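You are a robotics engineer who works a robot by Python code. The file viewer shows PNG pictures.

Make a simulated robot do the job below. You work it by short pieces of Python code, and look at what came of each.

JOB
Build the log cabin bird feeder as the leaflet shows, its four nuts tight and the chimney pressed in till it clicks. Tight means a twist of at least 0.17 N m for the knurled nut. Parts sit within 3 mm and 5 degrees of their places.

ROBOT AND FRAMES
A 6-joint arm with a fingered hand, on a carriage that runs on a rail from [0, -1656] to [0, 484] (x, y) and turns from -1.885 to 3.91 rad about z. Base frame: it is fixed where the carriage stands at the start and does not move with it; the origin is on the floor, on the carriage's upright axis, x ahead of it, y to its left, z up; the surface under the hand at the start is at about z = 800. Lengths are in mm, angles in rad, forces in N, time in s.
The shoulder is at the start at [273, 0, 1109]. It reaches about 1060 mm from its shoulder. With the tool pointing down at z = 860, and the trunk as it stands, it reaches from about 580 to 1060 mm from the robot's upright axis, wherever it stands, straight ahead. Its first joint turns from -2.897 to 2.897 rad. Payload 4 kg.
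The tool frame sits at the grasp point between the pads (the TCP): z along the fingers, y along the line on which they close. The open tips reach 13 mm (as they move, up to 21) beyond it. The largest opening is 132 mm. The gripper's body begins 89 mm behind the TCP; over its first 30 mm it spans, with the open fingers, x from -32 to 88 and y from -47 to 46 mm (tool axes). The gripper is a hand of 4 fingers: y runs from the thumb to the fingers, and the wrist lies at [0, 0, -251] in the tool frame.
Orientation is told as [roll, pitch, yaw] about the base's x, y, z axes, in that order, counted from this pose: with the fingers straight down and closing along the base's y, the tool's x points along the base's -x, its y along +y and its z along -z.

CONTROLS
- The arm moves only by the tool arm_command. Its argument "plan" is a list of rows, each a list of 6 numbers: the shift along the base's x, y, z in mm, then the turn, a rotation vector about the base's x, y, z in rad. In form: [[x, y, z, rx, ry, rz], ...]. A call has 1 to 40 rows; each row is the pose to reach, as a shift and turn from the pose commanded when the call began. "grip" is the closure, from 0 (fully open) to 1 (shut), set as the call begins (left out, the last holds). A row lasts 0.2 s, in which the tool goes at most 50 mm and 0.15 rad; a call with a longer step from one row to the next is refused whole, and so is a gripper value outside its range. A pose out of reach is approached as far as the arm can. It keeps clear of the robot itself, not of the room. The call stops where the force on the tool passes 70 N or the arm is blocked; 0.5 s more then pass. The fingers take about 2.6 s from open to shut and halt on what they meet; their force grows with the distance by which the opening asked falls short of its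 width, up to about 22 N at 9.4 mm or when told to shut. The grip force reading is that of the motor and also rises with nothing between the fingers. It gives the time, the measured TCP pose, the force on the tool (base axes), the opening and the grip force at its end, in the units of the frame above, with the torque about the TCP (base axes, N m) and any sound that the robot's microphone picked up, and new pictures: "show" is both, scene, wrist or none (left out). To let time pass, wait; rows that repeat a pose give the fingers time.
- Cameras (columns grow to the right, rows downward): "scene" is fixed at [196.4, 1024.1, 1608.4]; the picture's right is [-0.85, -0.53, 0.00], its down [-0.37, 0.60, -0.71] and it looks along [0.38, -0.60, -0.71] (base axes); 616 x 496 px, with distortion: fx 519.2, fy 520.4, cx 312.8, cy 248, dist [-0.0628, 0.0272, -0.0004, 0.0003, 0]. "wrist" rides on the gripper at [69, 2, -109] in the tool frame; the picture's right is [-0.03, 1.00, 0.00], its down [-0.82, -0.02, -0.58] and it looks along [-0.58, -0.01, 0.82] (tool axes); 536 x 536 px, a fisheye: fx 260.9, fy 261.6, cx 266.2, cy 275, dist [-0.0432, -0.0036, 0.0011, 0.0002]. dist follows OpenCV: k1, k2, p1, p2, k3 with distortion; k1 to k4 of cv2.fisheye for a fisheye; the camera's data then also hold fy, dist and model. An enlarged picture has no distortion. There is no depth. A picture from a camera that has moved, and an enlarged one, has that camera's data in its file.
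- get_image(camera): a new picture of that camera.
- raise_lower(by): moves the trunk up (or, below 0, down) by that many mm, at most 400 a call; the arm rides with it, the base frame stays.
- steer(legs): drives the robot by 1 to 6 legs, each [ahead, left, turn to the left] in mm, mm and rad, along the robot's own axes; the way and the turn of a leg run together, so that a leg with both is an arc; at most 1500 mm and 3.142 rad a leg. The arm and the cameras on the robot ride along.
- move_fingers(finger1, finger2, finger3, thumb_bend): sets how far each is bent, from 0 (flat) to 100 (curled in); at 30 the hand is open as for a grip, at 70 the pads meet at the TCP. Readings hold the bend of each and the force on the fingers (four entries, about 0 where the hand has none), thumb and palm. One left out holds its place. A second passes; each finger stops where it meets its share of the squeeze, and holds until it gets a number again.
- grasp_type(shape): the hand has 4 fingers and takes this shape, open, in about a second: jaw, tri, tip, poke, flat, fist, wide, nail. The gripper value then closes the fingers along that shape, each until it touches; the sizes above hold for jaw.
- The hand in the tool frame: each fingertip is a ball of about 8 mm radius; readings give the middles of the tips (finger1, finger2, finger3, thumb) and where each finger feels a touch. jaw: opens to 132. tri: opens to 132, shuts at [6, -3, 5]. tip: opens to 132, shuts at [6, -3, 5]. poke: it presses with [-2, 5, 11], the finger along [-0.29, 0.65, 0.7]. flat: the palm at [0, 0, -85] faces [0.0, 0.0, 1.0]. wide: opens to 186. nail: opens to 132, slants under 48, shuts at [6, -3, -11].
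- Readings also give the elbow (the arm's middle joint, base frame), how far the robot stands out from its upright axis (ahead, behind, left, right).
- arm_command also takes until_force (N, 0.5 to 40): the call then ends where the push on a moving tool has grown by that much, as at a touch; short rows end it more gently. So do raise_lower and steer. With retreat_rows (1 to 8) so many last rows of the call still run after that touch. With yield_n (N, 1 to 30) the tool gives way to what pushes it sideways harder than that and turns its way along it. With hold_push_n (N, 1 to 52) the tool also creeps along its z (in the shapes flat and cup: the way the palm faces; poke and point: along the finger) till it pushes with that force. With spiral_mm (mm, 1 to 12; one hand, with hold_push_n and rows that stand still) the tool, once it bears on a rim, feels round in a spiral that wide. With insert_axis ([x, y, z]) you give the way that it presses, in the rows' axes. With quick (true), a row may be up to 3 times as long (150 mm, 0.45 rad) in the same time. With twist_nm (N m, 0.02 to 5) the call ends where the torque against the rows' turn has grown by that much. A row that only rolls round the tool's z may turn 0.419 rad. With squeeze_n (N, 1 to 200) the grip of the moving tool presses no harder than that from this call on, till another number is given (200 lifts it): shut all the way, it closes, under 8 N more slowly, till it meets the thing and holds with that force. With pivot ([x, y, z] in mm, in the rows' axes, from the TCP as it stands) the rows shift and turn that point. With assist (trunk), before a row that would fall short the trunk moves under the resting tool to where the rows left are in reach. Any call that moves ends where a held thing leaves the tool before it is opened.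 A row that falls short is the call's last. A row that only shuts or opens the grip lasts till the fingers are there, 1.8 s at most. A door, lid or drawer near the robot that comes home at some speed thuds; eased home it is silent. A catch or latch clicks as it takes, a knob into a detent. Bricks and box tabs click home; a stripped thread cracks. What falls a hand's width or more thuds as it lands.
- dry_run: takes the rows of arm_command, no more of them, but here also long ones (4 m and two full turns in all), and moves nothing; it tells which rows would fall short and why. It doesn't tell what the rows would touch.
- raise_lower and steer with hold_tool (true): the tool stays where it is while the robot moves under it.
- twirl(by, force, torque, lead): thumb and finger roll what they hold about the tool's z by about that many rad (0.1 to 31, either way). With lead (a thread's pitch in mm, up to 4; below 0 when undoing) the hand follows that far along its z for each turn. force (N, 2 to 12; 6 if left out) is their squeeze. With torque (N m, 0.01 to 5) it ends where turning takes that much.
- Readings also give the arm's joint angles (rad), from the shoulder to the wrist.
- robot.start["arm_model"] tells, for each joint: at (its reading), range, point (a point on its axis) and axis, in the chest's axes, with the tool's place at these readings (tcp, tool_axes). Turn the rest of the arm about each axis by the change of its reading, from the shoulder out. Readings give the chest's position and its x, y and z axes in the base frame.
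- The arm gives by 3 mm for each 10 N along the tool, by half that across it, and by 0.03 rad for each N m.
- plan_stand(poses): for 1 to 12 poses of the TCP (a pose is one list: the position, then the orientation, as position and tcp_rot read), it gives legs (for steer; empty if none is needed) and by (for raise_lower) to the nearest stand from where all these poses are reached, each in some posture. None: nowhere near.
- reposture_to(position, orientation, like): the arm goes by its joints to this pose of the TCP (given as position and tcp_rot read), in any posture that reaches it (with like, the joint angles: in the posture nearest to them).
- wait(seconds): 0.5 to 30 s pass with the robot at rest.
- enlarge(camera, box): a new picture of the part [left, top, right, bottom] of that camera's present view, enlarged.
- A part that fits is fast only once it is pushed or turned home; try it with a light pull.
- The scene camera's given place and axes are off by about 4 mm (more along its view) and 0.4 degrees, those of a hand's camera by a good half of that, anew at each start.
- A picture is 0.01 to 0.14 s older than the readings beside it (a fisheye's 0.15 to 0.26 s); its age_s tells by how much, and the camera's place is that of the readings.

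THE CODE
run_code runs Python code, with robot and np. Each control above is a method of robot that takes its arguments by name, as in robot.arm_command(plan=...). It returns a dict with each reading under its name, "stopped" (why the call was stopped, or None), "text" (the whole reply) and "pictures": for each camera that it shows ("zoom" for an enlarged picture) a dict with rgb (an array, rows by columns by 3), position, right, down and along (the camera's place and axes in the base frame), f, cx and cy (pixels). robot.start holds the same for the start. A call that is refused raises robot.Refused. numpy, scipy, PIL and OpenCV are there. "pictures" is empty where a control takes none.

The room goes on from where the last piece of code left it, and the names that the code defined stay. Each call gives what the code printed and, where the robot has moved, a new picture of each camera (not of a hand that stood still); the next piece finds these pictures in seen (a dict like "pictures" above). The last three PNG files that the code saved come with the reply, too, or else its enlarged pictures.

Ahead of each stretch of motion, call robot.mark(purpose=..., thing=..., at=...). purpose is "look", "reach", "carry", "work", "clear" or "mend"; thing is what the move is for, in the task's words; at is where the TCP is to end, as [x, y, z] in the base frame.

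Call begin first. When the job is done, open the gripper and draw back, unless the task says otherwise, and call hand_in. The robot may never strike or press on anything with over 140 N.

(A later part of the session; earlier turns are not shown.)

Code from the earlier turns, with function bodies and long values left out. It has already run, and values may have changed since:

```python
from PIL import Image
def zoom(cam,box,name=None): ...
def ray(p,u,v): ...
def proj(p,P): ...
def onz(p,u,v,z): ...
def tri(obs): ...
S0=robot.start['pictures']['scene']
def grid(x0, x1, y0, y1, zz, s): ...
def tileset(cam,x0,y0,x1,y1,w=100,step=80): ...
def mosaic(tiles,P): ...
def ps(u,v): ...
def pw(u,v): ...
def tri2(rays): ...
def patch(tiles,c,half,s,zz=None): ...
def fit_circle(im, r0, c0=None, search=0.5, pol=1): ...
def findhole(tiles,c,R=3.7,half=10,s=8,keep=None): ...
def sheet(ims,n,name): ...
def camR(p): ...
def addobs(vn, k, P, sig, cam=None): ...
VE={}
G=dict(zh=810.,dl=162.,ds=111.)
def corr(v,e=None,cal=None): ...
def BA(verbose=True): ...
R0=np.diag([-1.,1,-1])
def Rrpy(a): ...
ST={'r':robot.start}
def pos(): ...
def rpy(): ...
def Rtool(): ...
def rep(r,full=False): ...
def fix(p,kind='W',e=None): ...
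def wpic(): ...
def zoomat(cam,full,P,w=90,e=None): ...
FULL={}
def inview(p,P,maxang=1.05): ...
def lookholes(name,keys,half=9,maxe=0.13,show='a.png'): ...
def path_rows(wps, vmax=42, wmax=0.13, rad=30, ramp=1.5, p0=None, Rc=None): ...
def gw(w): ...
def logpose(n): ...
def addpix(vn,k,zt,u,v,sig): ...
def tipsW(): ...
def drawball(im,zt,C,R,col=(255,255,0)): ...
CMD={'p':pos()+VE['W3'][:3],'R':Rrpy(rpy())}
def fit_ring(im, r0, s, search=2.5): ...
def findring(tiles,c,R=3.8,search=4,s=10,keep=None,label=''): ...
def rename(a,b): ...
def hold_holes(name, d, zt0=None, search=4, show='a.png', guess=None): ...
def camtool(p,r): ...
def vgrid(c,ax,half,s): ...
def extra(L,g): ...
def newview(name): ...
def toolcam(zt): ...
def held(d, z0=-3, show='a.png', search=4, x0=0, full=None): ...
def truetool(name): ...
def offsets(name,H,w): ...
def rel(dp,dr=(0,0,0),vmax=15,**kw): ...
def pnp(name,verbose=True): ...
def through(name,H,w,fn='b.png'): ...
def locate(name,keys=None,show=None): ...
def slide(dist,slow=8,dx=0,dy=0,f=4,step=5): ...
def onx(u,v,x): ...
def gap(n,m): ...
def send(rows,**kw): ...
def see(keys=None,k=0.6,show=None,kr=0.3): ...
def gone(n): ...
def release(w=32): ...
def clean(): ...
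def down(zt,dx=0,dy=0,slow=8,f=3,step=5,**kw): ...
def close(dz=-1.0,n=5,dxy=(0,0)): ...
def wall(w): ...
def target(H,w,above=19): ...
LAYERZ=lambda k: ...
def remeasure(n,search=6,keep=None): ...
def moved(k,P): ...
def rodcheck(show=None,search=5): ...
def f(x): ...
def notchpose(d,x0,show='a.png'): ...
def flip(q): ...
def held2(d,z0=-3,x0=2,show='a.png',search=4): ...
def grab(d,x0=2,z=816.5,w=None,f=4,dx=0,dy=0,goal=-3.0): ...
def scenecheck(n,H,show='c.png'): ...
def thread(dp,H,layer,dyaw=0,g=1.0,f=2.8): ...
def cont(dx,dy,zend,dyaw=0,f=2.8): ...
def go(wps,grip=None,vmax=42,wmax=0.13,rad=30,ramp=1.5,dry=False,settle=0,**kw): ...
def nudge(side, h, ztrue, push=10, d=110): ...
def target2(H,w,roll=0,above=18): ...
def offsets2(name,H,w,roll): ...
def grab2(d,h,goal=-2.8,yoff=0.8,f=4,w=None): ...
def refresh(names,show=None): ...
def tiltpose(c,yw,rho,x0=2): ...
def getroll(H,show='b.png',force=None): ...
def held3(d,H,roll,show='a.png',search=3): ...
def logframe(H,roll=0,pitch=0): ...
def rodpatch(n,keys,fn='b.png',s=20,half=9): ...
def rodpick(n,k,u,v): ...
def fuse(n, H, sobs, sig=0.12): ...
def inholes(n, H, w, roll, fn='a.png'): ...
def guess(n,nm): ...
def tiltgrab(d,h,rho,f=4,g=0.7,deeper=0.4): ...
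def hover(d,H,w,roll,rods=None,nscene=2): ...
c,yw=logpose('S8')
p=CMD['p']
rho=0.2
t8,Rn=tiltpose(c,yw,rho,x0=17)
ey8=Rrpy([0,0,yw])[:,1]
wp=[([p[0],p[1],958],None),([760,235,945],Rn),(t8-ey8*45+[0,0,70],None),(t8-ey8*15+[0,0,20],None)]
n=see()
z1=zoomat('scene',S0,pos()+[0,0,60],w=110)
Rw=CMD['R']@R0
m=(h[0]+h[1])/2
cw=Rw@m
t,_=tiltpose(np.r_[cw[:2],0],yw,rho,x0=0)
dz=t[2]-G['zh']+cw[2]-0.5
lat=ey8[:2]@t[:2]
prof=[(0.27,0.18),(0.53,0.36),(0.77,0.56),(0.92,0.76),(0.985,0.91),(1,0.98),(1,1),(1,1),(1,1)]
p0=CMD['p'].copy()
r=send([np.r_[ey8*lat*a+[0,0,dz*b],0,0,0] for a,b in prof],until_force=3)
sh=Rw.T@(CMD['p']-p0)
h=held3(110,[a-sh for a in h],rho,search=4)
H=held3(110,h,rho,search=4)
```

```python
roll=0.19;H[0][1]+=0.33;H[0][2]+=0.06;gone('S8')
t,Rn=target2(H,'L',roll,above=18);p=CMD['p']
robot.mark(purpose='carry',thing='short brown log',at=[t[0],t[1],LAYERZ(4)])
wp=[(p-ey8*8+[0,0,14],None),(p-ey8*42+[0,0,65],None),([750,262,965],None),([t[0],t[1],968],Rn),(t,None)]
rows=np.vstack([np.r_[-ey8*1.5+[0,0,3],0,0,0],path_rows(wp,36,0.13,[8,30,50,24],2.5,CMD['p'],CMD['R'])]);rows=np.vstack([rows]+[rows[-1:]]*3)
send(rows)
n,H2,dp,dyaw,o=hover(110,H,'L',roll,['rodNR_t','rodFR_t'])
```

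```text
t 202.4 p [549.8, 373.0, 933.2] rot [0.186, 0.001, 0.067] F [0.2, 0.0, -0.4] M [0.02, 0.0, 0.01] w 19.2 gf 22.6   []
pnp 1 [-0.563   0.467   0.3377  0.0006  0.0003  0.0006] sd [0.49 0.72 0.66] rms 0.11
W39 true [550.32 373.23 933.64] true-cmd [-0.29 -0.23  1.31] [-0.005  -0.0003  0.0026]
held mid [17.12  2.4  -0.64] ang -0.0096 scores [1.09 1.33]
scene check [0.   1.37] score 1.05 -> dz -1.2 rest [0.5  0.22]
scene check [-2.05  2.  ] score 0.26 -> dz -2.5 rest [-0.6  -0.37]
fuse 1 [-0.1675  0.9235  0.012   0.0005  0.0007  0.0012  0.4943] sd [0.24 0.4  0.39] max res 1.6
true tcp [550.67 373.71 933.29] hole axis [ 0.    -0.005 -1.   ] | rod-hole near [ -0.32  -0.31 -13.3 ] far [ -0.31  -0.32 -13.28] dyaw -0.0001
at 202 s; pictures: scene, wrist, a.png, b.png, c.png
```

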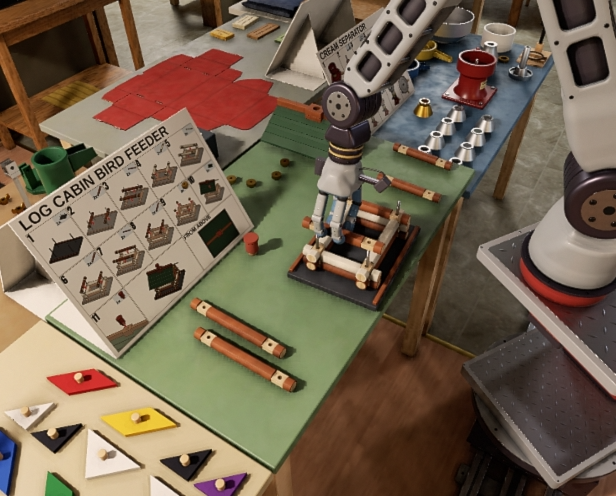

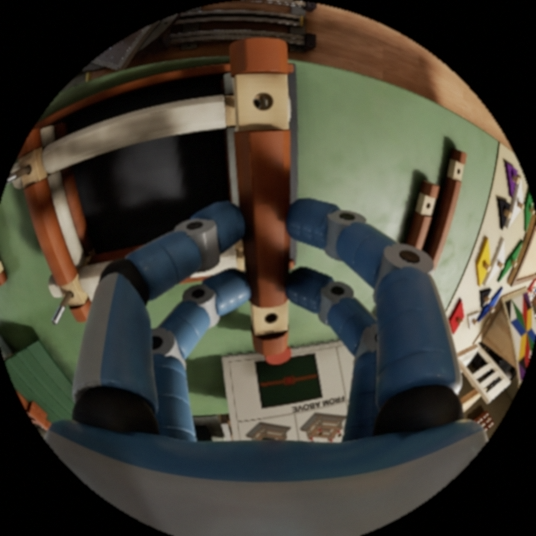

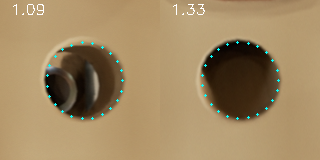

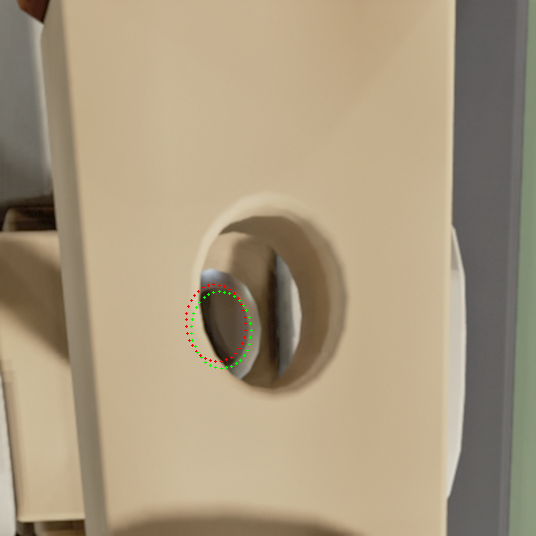

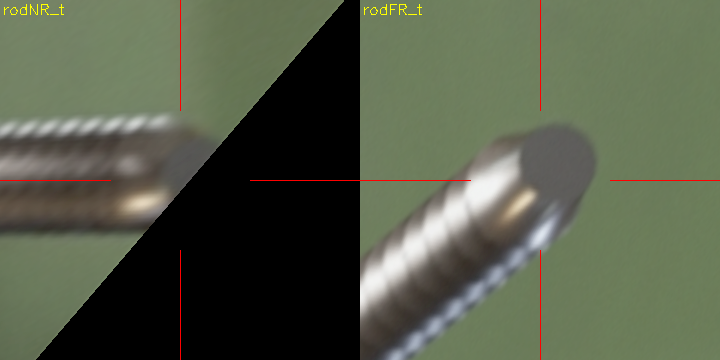

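```python
H=H2;left=thread([-0.2,-0.2],H,4,0.0,f=3.0)
z1=zoomat('scene',S0,pos()+[0,0,20],w=130);Image.fromarray(z1['rgb']).save('b.png')
```

```text
t 205.1 p [550.2, 372.9, 907.5] rot [0.188, 0.002, 0.067] F [0.1, 0.1, 1.5] M [0.0, 0.05, 0.01] w 20.0 gf 22.2 STOP stopped in row 11: the force on the tool changed by as much as was asked; the commanded pose now lies on the row's line, as far along as the tool got []
left to go 29.4 [20.4, 20.1, 19.6, 0.0, 20.0, 0.1]
at 205 s; pictures: scene, wrist, b.png
```

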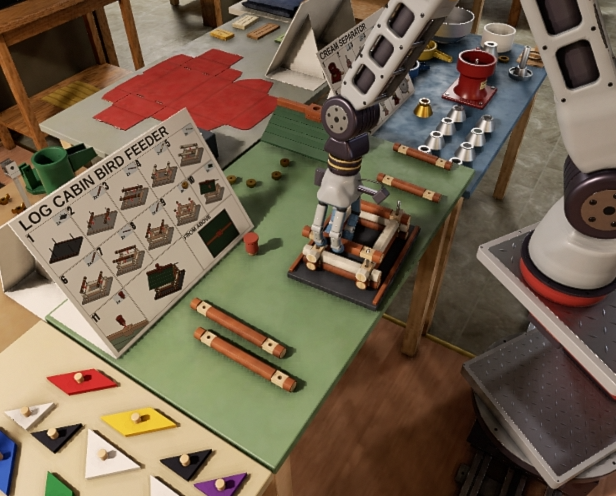

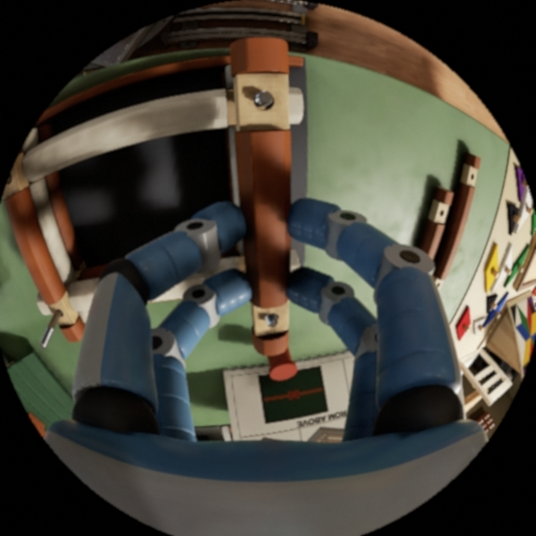

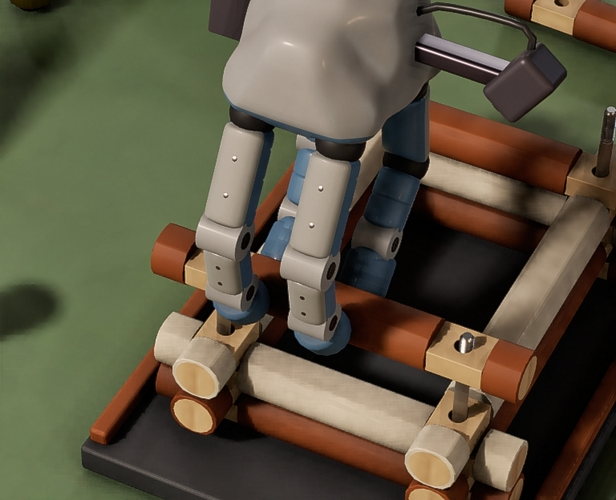

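```python
n=see(k=0.3);fuse(n,H,[]);dp,dyaw,dn=offsets2(n,H,'L',roll);inholes(n,H,'L',roll)
```

```text
pnp 3 [ 0.8077  0.8338  0.1205  0.0006 -0.0005 -0.0004] sd [0.44 0.52 0.48] rms 0.24
W40 true [551.52 373.35 908.36] true-cmd [ 1.26  0.21 -0.62] [-0.0021  0.0026  0.0003]
fuse 3 [ 0.9808  0.6344  0.2129  0.0007 -0.0004  0.0003  0.    ] sd [0.34 0.44 0.39] max res 1.3
true tcp [551.67 373.2  908.45] hole axis [-0.002 -0.003 -1.   ] | rod-hole near [-1.31  0.09 11.36] far [-1.31  0.23 11.64] dyaw 0.0013
at 205 s; pictures: a.png
```

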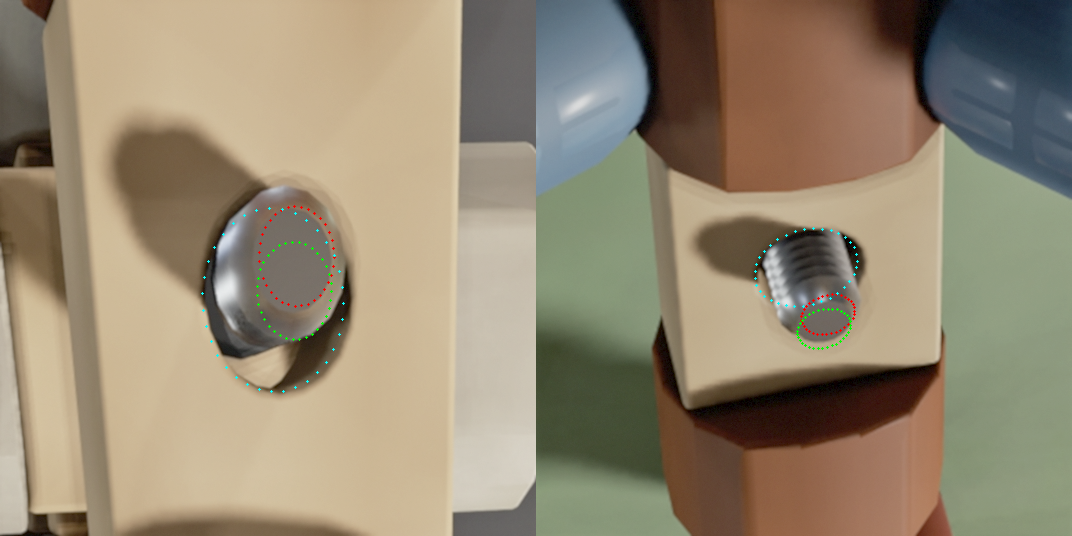

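```python
left=cont(-0.9,0.05,880.2-0.6-0.8)
print(ST['r'].get('touch'))
z1=zoomat('scene',S0,pos()+[0,0,20],w=130);Image.fromarray(z1['rgb']).save('b.png')
```

```text
t 208.4 p [548.4, 372.4, 877.8] rot [0.188, 0.002, 0.067] F [0.2, 0.7, 1.3] M [0.01, 0.02, -0.01] w 20.0 gf 21.9 STOP stopped in row 14: the force on the tool changed by as much as was asked; the commanded pose now lies on the row's line, as far along as the tool got []
left to go 0.5 [20.1, 19.7, 19.2, 0.0, 19.8, 0.0]
[[18.0, 10.4, 5.0], [-18.1, 12.0, 5.0], [-18.0, -10.4, 5.2], [17.3, -11.2, 5.2]]
at 208 s; pictures: scene, wrist, b.png
```

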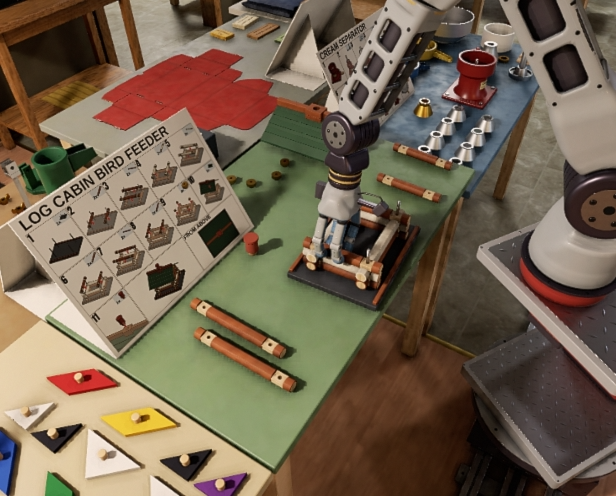

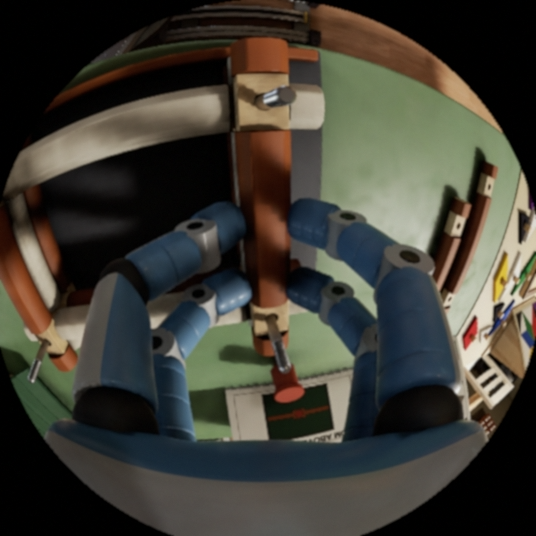

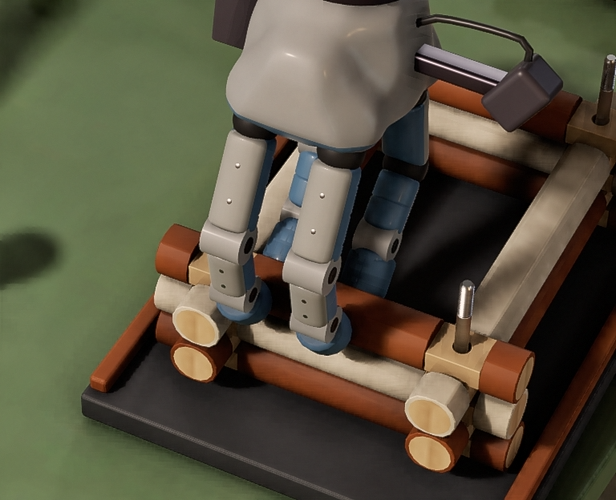

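```python
robot.mark(purpose='clear',thing='short brown log',at=[549,373,930])
release(27)
c,yw=logpose('L4');p=CMD['p'];rho=0.07
t,Rn=tiltpose(c,yw,rho,x0=1);print(t)
robot.mark(purpose='reach',thing='long brown log',at=t.tolist())
r=go([([p[0]-1,p[1],950],None),([p[0]+25,p[1]+95,948],Rrpy([0.12,0,0.02])),(t+[0,0,80],Rn),(t+[0,0,22],None)],rad=[20,45,30],settle=3);print(r['fingertips'])
n=see();h=held3(160,guess(n,'L4'),rho);rodcheck();
```

```text
t 209.5 p [548.3, 372.5, 877.5] rot [0.188, 0.002, 0.067] F [-0.6, 0.3, -0.3] M [-0.02, 0.06, -0.01] w 26.0 gf 0.0   []
[635.79953214 592.00833438 816.86562909]
t 212.4 p [636.0, 591.2, 837.1] rot [0.072, 0.001, -0.018] F [-0.6, -0.4, -0.8] M [-0.04, 0.04, 0.02] w 26.3 gf 0.0   []
[[17.5, 20.7, 5.0], [-17.5, 20.5, 5.0], [-17.8, -20.9, 5.1], [18.7, -20.8, 4.4]]
pnp 2 [-0.8086  0.248  -0.0728  0.      0.0003  0.0002] sd [0.28 0.27 0.32] rms 0.09
W41 true [636.02 592.25 837.57] true-cmd [ 0.22  0.24 -1.29] [-0.0003 -0.0003  0.    ]
held mid [ 1.14 -0.02 18.11] ang 0.0002 scores [1.32 1.11]
rods {'NL': ([-0.1, 0.2], 0.84), 'FL': ([-0.1, 0.2], 0.97), 'NR': ([0.0, 0.0], 0.95), 'FR': ([-0.1, 0.1], 0.99)}
at 212 s; pictures: scene, wrist, a.png
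```

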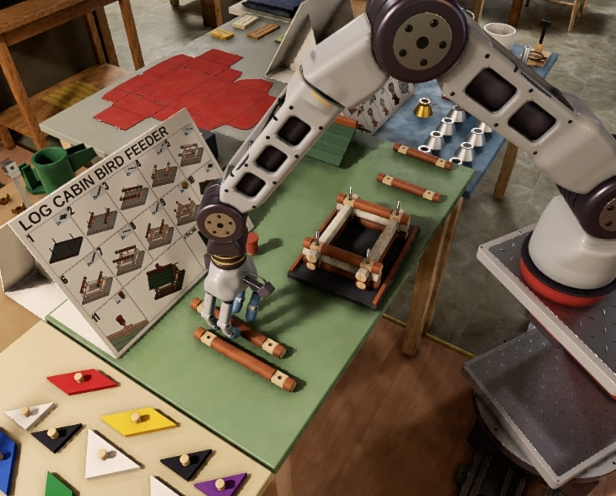

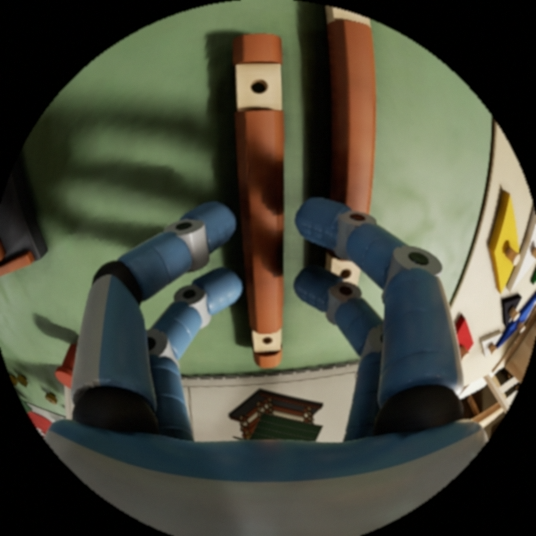

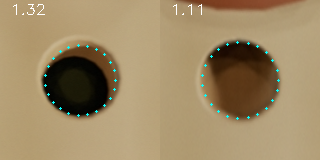

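```python
H=tiltgrab(160,h,rho,deeper=-0.8);roll=getroll(H)
```

```text
lat [-0.   -0.13 -0.  ] dist 20.0
t 214.2 p [635.0, 591.9, 818.6] rot [0.071, -0.001, -0.019] F [0.4, -0.4, 0.8] M [0.04, 0.04, -0.01] w 26.3 gf 0.1   []
[[17.5, 20.7, 5.0], [-17.5, 20.5, 5.0], [-17.8, -20.9, 5.1], [18.7, -20.8, 4.4]] None
held mid [ 0.38  1.94 -1.17] ang -0.0 scores [1.28 1.09]
t 216.0 p [635.0, 591.9, 818.5] rot [0.071, -0.001, -0.019] F [0.1, 0.1, 0.3] M [-0.01, 0.03, -0.03] w 18.4 gf 22.3   []
[[18.1, 17.3, 4.1], [-17.8, 16.9, 5.2], [-18.5, -16.6, 5.2], [18.0, -15.8, 4.3]] [19.5, 20.3, 19.6, 0.0, 20.2, 0.0] [[18.3, 12.2, 3.3], [-18.4, 11.9, 5.2], [-18.6, -11.1, 4.6], [18.1, -11.1, 4.9]]
held mid [ 0.29  2.16 -2.53] ang 0.0036 scores [1.26 1.07]
roll 0.075
at 216 s; pictures: scene, wrist, a.png, b.png
```

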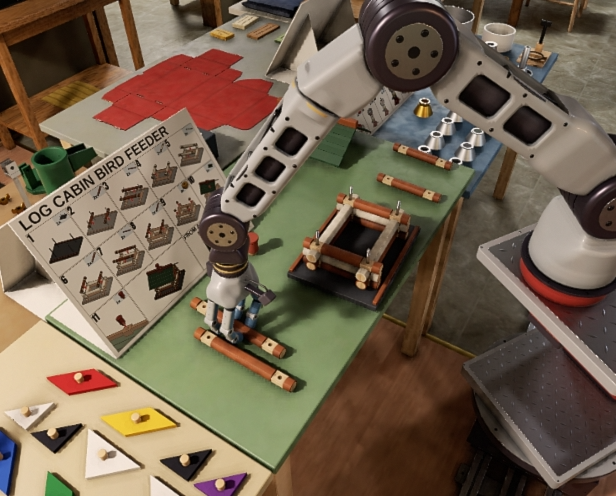

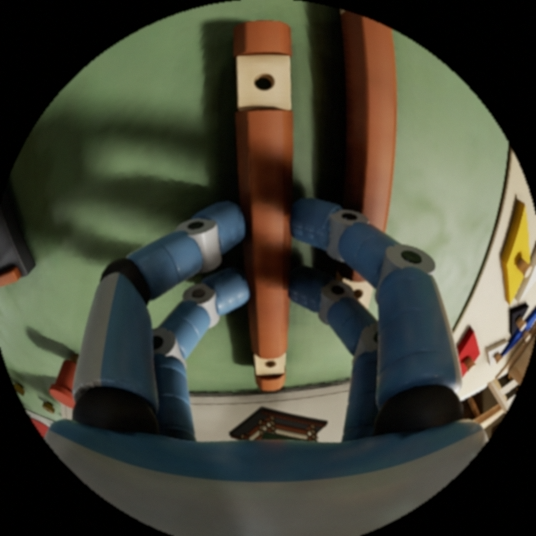

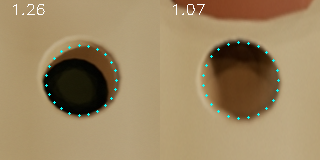

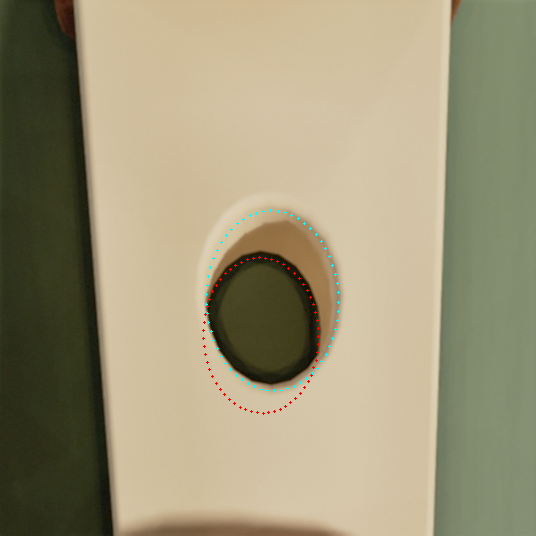

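```python
gone('L4');H=[a+[0.25,0,0] for a in H]
t,Rn=target2(H,'F',roll,above=18);p=CMD['p']
robot.mark(purpose='carry',thing='long brown log',at=[t[0],t[1],LAYERZ(5)])
go([([p[0],p[1],905],None),([p[0]-18,p[1]-110,980],Rrpy([0.07,0,-0.6])),([t[0],t[1],985],Rn),(t,None)],rad=[30,45,24],vmax=38,settle=3)
refresh(['L3','S3'])
n,H2,dp,dyaw,o=hover(160,H,'F',roll,['rodNL_t'],1)
```

```text
t 219.9 p [592.3, 298.7, 929.0] rot [0.077, 0.001, -1.486] F [0.0, -0.3, 0.1] M [-0.01, 0.02, -0.01] w 18.4 gf 22.1   []
L3 [[0.04, -0.09], [0.04, -0.13]] ok [np.float64(1.21), np.float64(1.2)]
S3 [[0.0, -0.04], [-0.04, 0.08]] ok [np.float64(1.18), np.float64(1.0)]
pnp 3 [ 0.1162 -0.2521  0.209  -0.     -0.0003  0.0003] sd [0.48 0.62 0.59] rms 0.19
W42 true [591.11 298.82 930.93] true-cmd [-0.96  0.64  0.06] [ 0.002  -0.0003  0.0039]
held mid [ 0.68  2.02 -2.72] ang 0.0044 scores [1.12 1.  ]
scene check [-1.29  1.42] score 1.06 -> dz -1.7 rest [-0.31 -0.19]
fuse 3 [-0.286  -0.3823 -0.2714 -0.0008 -0.0008  0.001   1.014 ] sd [0.3  0.46 0.43] max res 3.1
true tcp [590.81 298.62 930.5 ] hole axis [ 0.001  0.001 -1.   ] | rod-hole near [  1.75  -0.56 -12.4 ] far [  1.13  -0.51 -12.23] dyaw -0.0038
at 220 s; pictures: scene, wrist, a.png, b.png, c.png
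```

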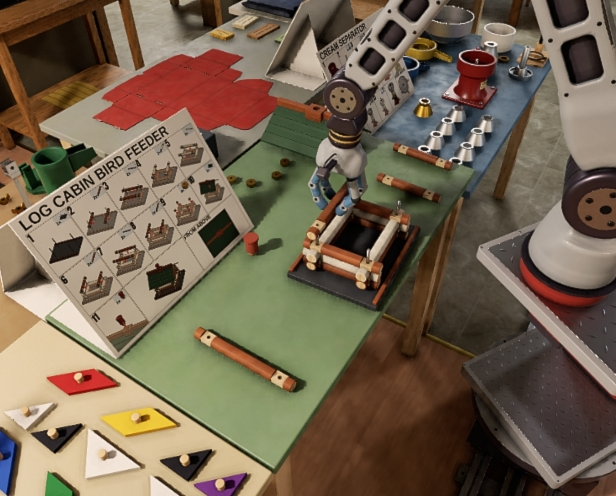

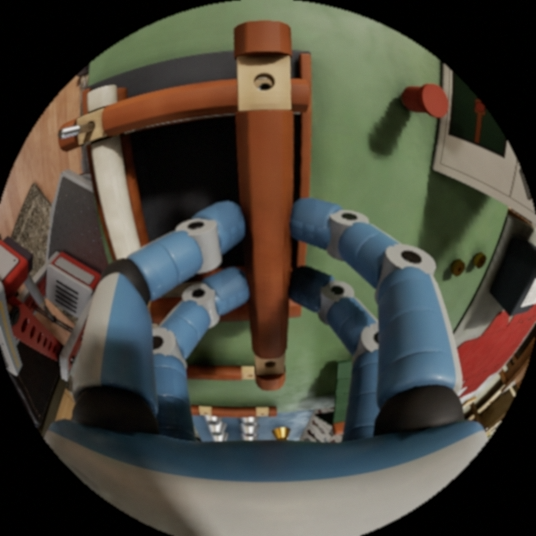

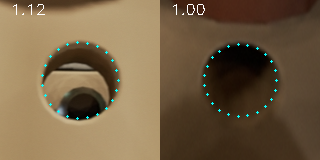

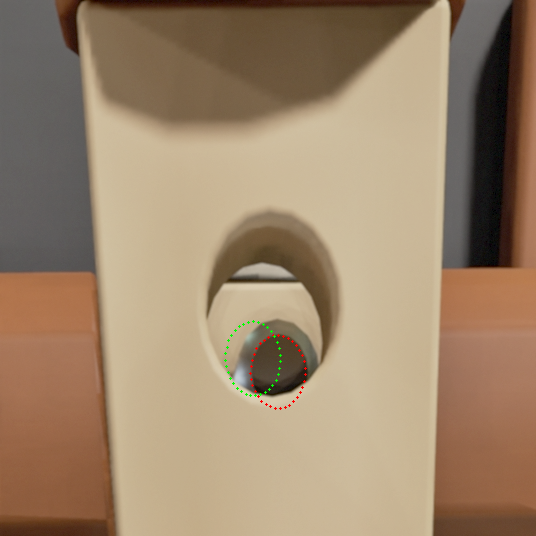

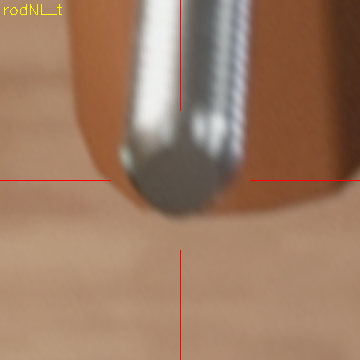

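```python
H=H2;left=thread([1.0,-0.35],H,5,-0.003,f=2.8)
z1=zoomat('scene',S0,pos()+[0,0,20],w=130);Image.fromarray(z1['rgb']).save('b.png')
if left>3: n=see(k=0.3);fuse(n,H,[]);dp,dyaw,dn=offsets2(n,H,'F',roll);inholes(n,H,'F',roll)
```

```text
t 224.0 p [592.1, 298.7, 887.3] rot [0.078, 0.004, -1.493] F [0.2, -0.9, 0.7] M [0.02, 0.02, -0.02] w 18.7 gf 22.5 STOP stopped in row 17: the force on the tool changed by as much as was asked; the commanded pose now lies on the row's line, as far along as the tool got []
left to go 0.3 [20.2, 20.5, 19.4, 0.0, 21.2, 0.0]
at 224 s; pictures: scene, wrist, b.png
```

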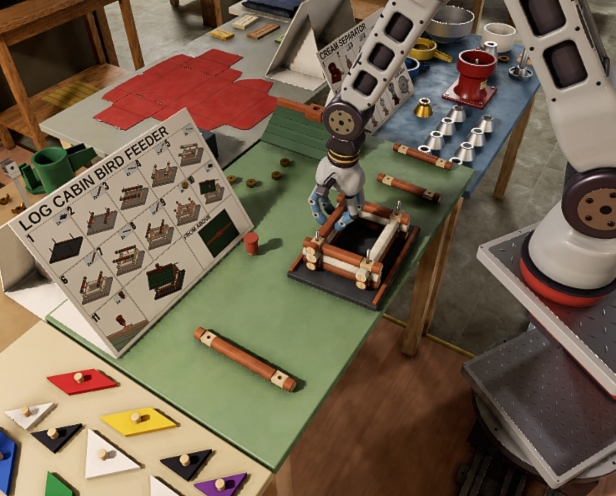

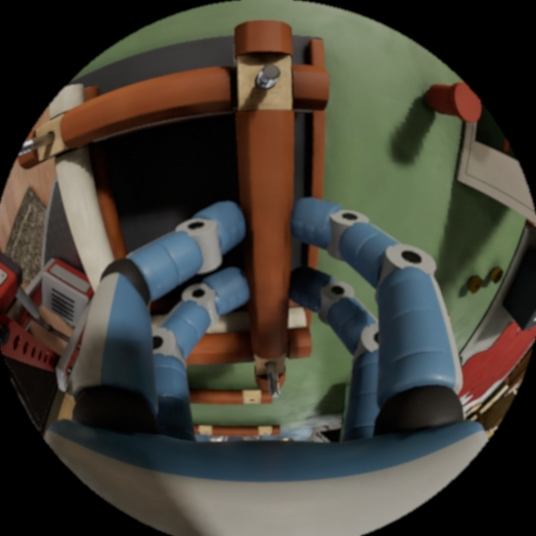

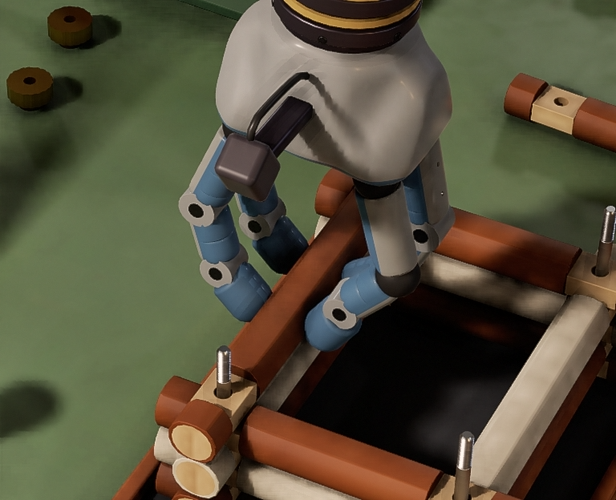

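```python
robot.mark(purpose='clear',thing='long brown log',at=[592,298,950])
release(29)
c,yw=logpose('L3');p=CMD['p'];rho=0.0
t,Rn=tiltpose(c,yw,rho,x0=1)
robot.mark(purpose='reach',thing='long brown log',at=t.tolist())
r=go([([p[0],p[1],960],None),([p[0]-3,p[1]+140,960],Rrpy([0,0,-0.85])),(t+[0,0,80],Rn),(t+[0,0,22],None)],rad=[22,55,32],settle=3);print(r['fingertips'])
n=see();h=held3(160,guess(n,'L3'),rho);rodcheck()
H=tiltgrab(160,h,rho,deeper=-0.8);roll=getroll(H)
```

```text
t 225.4 p [592.1, 298.7, 887.2] rot [0.078, 0.002, -1.493] F [0.6, -0.1, -0.3] M [-0.01, -0.03, -0.04] w 28.0 gf 0.1   []
t 229.3 p [581.2, 640.9, 835.8] rot [0.001, 0.001, 0.005] F [-0.1, 0.1, 0.5] M [0.0, -0.02, 0.0] w 28.8 gf 0.0   []
[[17.7, 21.7, 5.6], [-17.9, 22.1, 5.3], [-18.2, -22.6, 4.7], [18.4, -22.2, 5.4]]
pnp 1 [-0.3365  0.196  -0.4022  0.0001  0.0003  0.0001] sd [0.68 0.28 0.6 ] rms 0.05
W43 true [581.56 641.16 837.49] true-cmd [-0.72 -0.2  -1.41] [0.0019 0.0001 0.0024]
held mid [ 0.46  1.2  17.77] ang 0.0052 scores [1.39 1.18]
rods {'NL': ([0.0, 0.2], 0.91), 'FL': ([-0.1, 0.1], 0.99), 'NR': ([0.0, 0.1], 0.97), 'FR': ([-0.1, 0.1], 0.98)}
lat [-0.    0.29  0.  ] dist 19.7
t 231.1 p [581.4, 642.4, 817.2] rot [0.001, 0.001, 0.005] F [-0.2, 0.2, -0.5] M [-0.01, 0.0, 0.01] w 28.8 gf 0.0   []
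[[17.7, 21.7, 5.6], [-17.9, 22.1, 5.3], [-18.2, -22.6, 4.7], [18.4, -22.2, 5.4]] None
held mid [ 1.02  0.98 -1.43] ang 0.0039 scores [1.31 1.15]
t 233.1 p [581.4, 642.5, 817.2] rot [0.001, 0.001, 0.005] F [-0.8, -0.3, 0.2] M [0.01, 0.0, -0.03] w 18.5 gf 21.8   []
[[18.3, 16.4, 3.9], [-17.6, 16.4, 5.3], [-18.3, -15.5, 5.0], [17.4, -15.1, 3.5]] [19.1, 20.3, 19.0, 0.1, 20.4, 0.1] [[18.8, 12.3, 3.4], [-17.9, 10.6, 4.6], [-18.7, -11.9, 5.1], [18.0, -10.3, 4.2]]
held mid [ 1.15  1.46 -2.22] ang 0.0207 scores [1.33 1.16]
roll 0.025
at 233 s; pictures: scene, wrist, a.png, b.png
```

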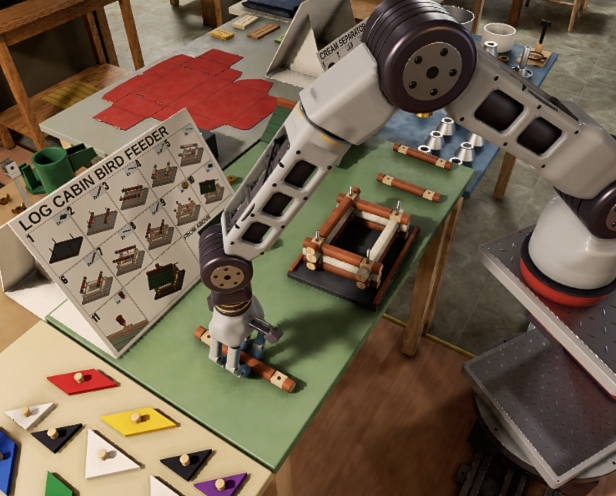

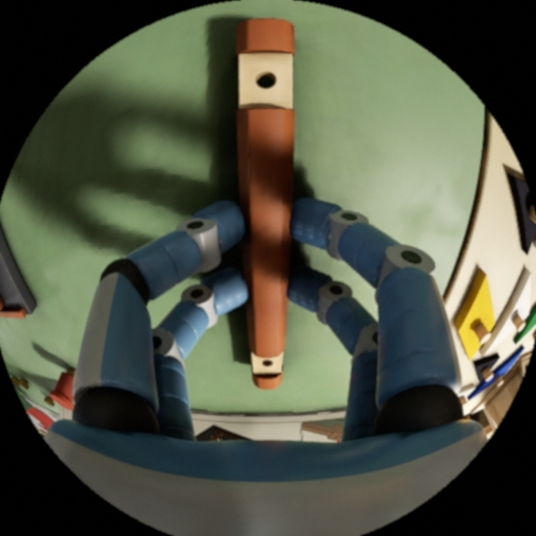

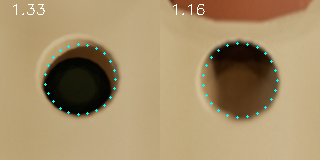

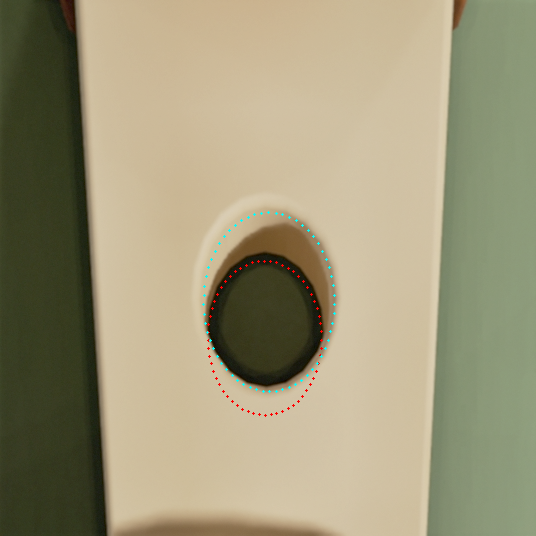

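```python
gone('L3');H=[a+[0.25,0,0] for a in H];roll=0.01
t,Rn=target2(H,'N',roll,above=18);p=CMD['p'];t=t+[0.7,0,0]
robot.mark(purpose='carry',thing='long brown log',at=[t[0],t[1],LAYERZ(5)])
go([([p[0],p[1],905],None),([540,490,980],Rrpy([0,0,-0.75])),([t[0],t[1],985],Rn),(t,None)],rad=[32,50,24],vmax=40,settle=3)
n,H2,dp,dyaw,o=hover(160,H,'N',roll,['rodFL_t'],1)
```

```text
t 237.1 p [484.2, 287.9, 930.0] rot [0.006, 0.002, -1.468] F [0.1, 0.7, -0.5] M [-0.03, -0.02, -0.03] w 18.9 gf 22.1   []
pnp 2 [-0.0822  0.4944 -0.4437  0.0011 -0.     -0.    ] sd [0.57 0.79 0.67] rms 0.33
W44 true [482.92 288.05 931.38] true-cmd [-0.82 -0.95  0.05] [-0.0007  0.0049  0.0042]
held mid [ 1.41  1.44 -2.44] ang 0.0214 scores [1.11 1.03]
scene check [-0.33  0.83] score 1.02 -> dz -0.85 rest [0.03 0.01]
fuse 2 [-0.1356  0.6119 -0.5135  0.001  -0.0002  0.0001  0.5499] sd [0.28 0.54 0.49] max res 2.9
true tcp [482.89 288.15 931.32] hole axis [-0.005 -0.001 -1.   ] | rod-hole near [  0.48   0.87 -12.65] far [ -0.11   0.96 -12.8 ] dyaw -0.0036
at 237 s; pictures: scene, wrist, a.png, b.png, c.png
```

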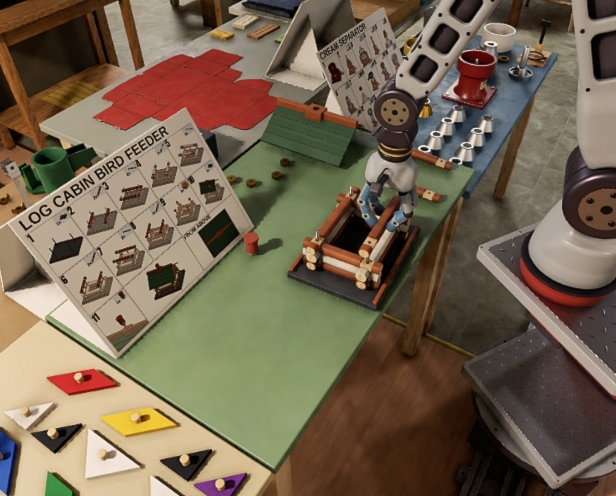

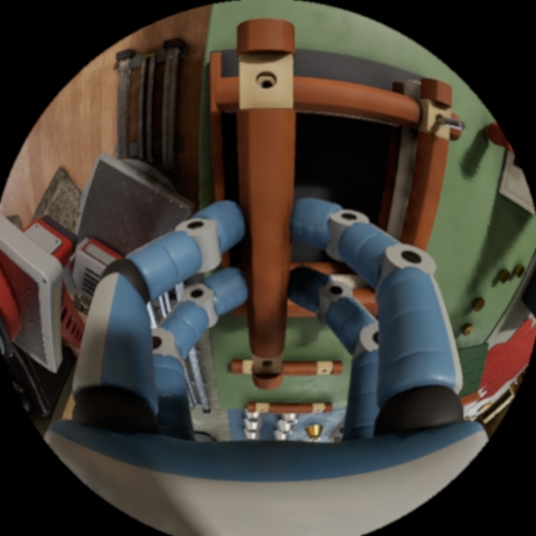

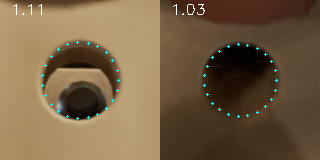

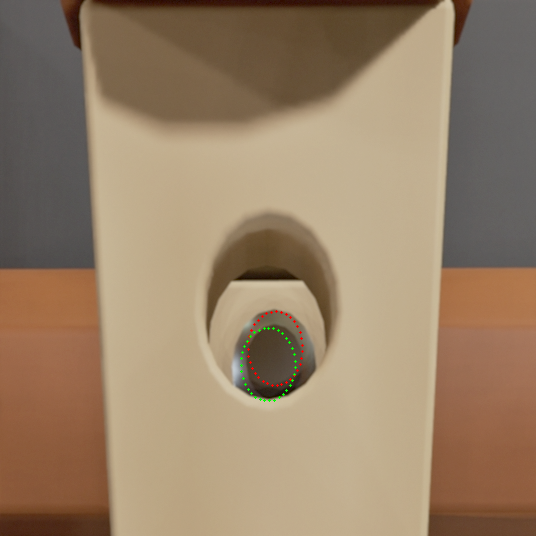

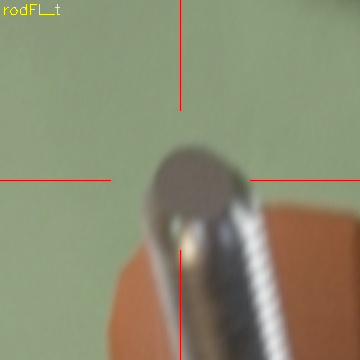

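```python
H=H2;left=thread([-0.25,0.15],H,5,-0.003,f=2.8)
z1=zoomat('scene',S0,pos()+[0,0,20],w=130);Image.fromarray(z1['rgb']).save('b.png')
if left>3: n=see(k=0.3);fuse(n,H,[]);dp,dyaw,dn=offsets2(n,H,'N',roll);inholes(n,H,'N',roll)
```

```text
t 241.1 p [481.9, 288.9, 886.9] rot [0.004, 0.001, -1.478] F [-0.1, 0.2, 0.0] M [-0.02, -0.02, -0.01] w 18.8 gf 22.2 STOP stopped in row 17: the force on the tool changed by as much as was asked; the commanded pose now lies on the row's line, as far along as the tool got []
left to go -0.4 [20.5, 20.7, 20.6, 0.1, 20.8, 0.0]
at 241 s; pictures: scene, wrist, b.png
```

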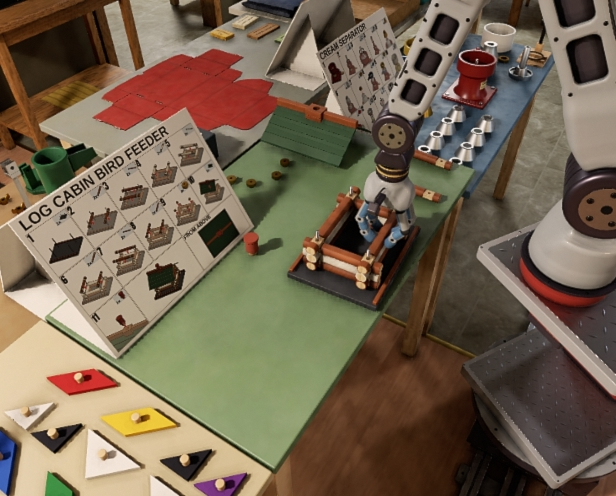

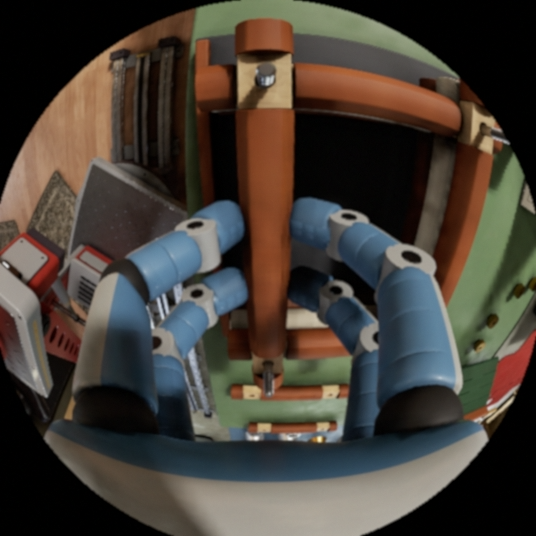

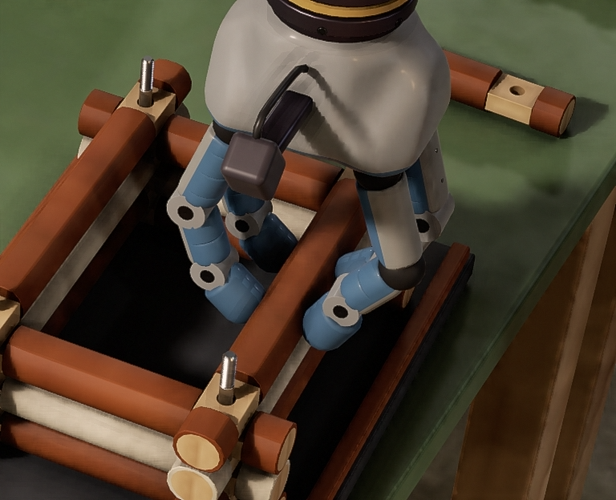

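```python
robot.mark(purpose='clear',thing='long brown log',at=[482,289,950])
release(29)
c,yw=logpose('S6');p=CMD['p'];rho=0.0
t,Rn=tiltpose(c,yw,rho,x0=2)
robot.mark(purpose='reach',thing='short brown log',at=t.tolist())
r=go([([p[0],p[1],960],None),([p[0]+30,p[1]-160,960],Rrpy([0,0,-0.85])),(t+[0,0,80],Rn),(t+[0,0,22],None)],rad=[22,55,32],settle=3);print(r['fingertips'])
n=see();h=held3(110,guess(n,'S6'),rho);rodcheck()
H=tiltgrab(110,h,rho,deeper=-0.5);roll=getroll(H)
```

```text
t 242.7 p [481.9, 288.9, 886.9] rot [0.004, 0.001, -1.478] F [0.1, 0.4, 0.4] M [0.0, -0.05, 0.0] w 30.3 gf 0.1   []
t 246.6 p [564.9, -111.5, 837.4] rot [-0.002, -0.003, -0.032] F [1.5, 0.1, -0.5] M [0.01, 0.02, -0.03] w 29.8 gf 0.1   []
[[17.2, 22.6, 4.1], [-18.6, 22.5, 4.8], [-17.6, -21.9, 4.9], [18.3, -21.8, 4.7]]
pnp 3 [ 1.2377  0.0876 -0.6279 -0.0003 -0.0001  0.0016] sd [0.19 0.21 0.24] rms 0.67
W45 true [ 566.32 -112.56  837.47] true-cmd [ 2.72 -0.7  -1.43] [-0.0006 -0.0043  0.0027]
held mid [ 4.83  1.57 17.64] ang 0.0006 scores [1.38 0.93]
rods {'NL': ([-0.1, 0.2], 0.98), 'FL': ([-0.1, 0.1], 0.99), 'NR': ([0.0, 0.1], 0.94), 'FR': ([-0.1, 0.1], 0.98)}
lat [0.02 0.54 0.  ] dist 19.8
t 248.4 p [563.8, -112.4, 819.5] rot [-0.002, -0.003, -0.034] F [0.1, -0.6, -0.7] M [0.0, -0.01, -0.03] w 29.8 gf 0.0   []
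[[17.2, 22.6, 4.1], [-18.6, 22.5, 4.8], [-17.6, -21.9, 4.9], [18.3, -21.8, 4.7]] None
held mid [ 3.95  0.54 -0.95] ang -0.0003 scores [1.29 0.96]
t 250.4 p [563.8, -112.4, 819.4] rot [-0.002, -0.003, -0.034] F [1.0, 0.4, -0.1] M [0.04, 0.0, 0.03] w 19.5 gf 22.1   []
[[18.0, 16.2, 5.4], [-17.8, 16.2, 3.8], [-18.3, -16.3, 3.9], [17.3, -16.1, 4.6]] [19.7, 19.2, 18.6, 0.0, 20.1, 0.0] [[18.1, 11.1, 4.0], [-18.1, 10.8, 3.5], [-18.5, -11.5, 3.9], [18.0, -10.5, 4.9]]
held mid [ 4.03  1.47 -3.11] ang -0.0042 scores [1.27 0.99]
roll 0.035
at 250 s; pictures: scene, wrist, a.png, b.png
```

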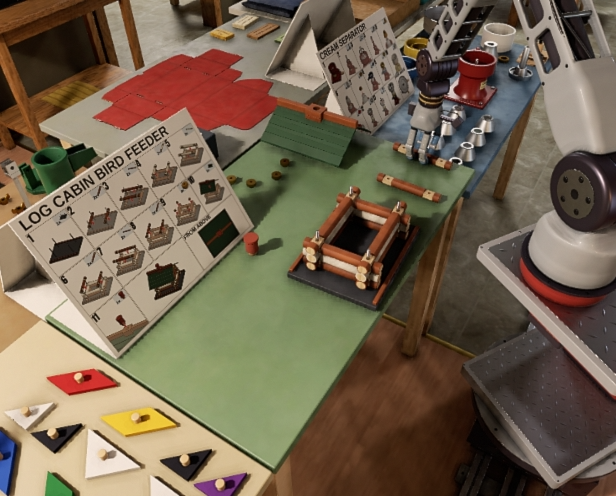

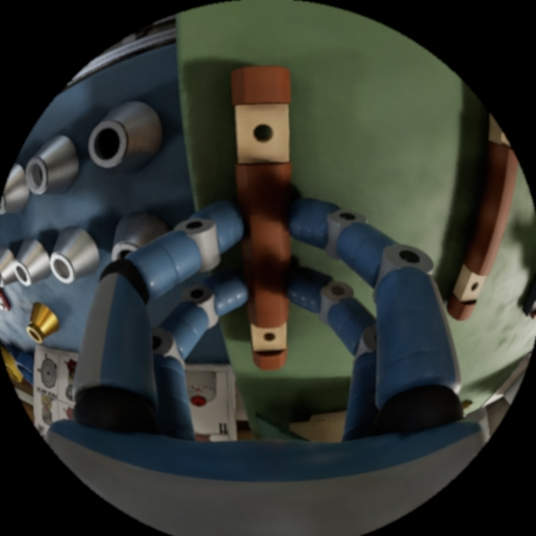

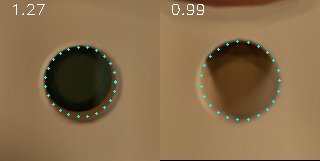

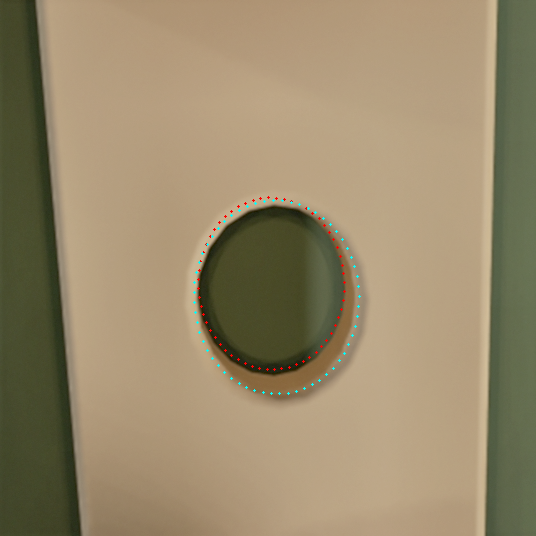

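```python
gone('S6');roll=0.035
t,Rn=target2(H,'L',roll,above=18);p=CMD['p']
robot.mark(purpose='carry',thing='short brown log',at=[t[0],t[1],LAYERZ(6)])
go([([p[0],p[1],895],None),([p[0]-10,70,978],None),([t[0],t[1],982],Rn),(t,None)],rad=[35,55,24],vmax=42,settle=3)
n,H2,dp,dyaw,o=hover(110,H,'L',roll,['rodNR_t','rodFR_t'])
```

```text
t 254.5 p [534.8, 375.4, 928.2] rot [0.035, 0.0, 0.067] F [-0.8, 0.4, -0.6] M [0.02, 0.01, -0.01] w 19.5 gf 21.8   []
pnp 1 [ 0.7594  0.7082 -0.6858  0.0014 -0.0002  0.0011] sd [0.65 0.89 0.74] rms 0.09
W46 true [536.03 375.27 930.2 ] true-cmd [-1.2   1.87 -0.21] [-0.0013 -0.0016 -0.0033]
held mid [ 3.79  1.47 -3.19] ang -0.0027 scores [0.94 1.25]
scene check [-0.16  0.62] score 1.17 -> dz -0.61 rest [0.09 0.04]
scene check [ 0.4  -0.09] score 0.7 -> dz 0.26 rest [0.25 0.15]
fuse 1 [ 0.8486  0.9033 -0.8371  0.0009  0.      0.0008  0.3085] sd [0.29 0.57 0.5 ] max res 1.0
true tcp [536.1  375.4  930.03] hole axis [ 0.001 -0.002 -1.   ] | rod-hole near [  0.91  -2.31 -12.13] far [  0.87  -1.74 -12.26] dyaw 0.0052
at 255 s; pictures: scene, wrist, a.png, b.png, c.png
```

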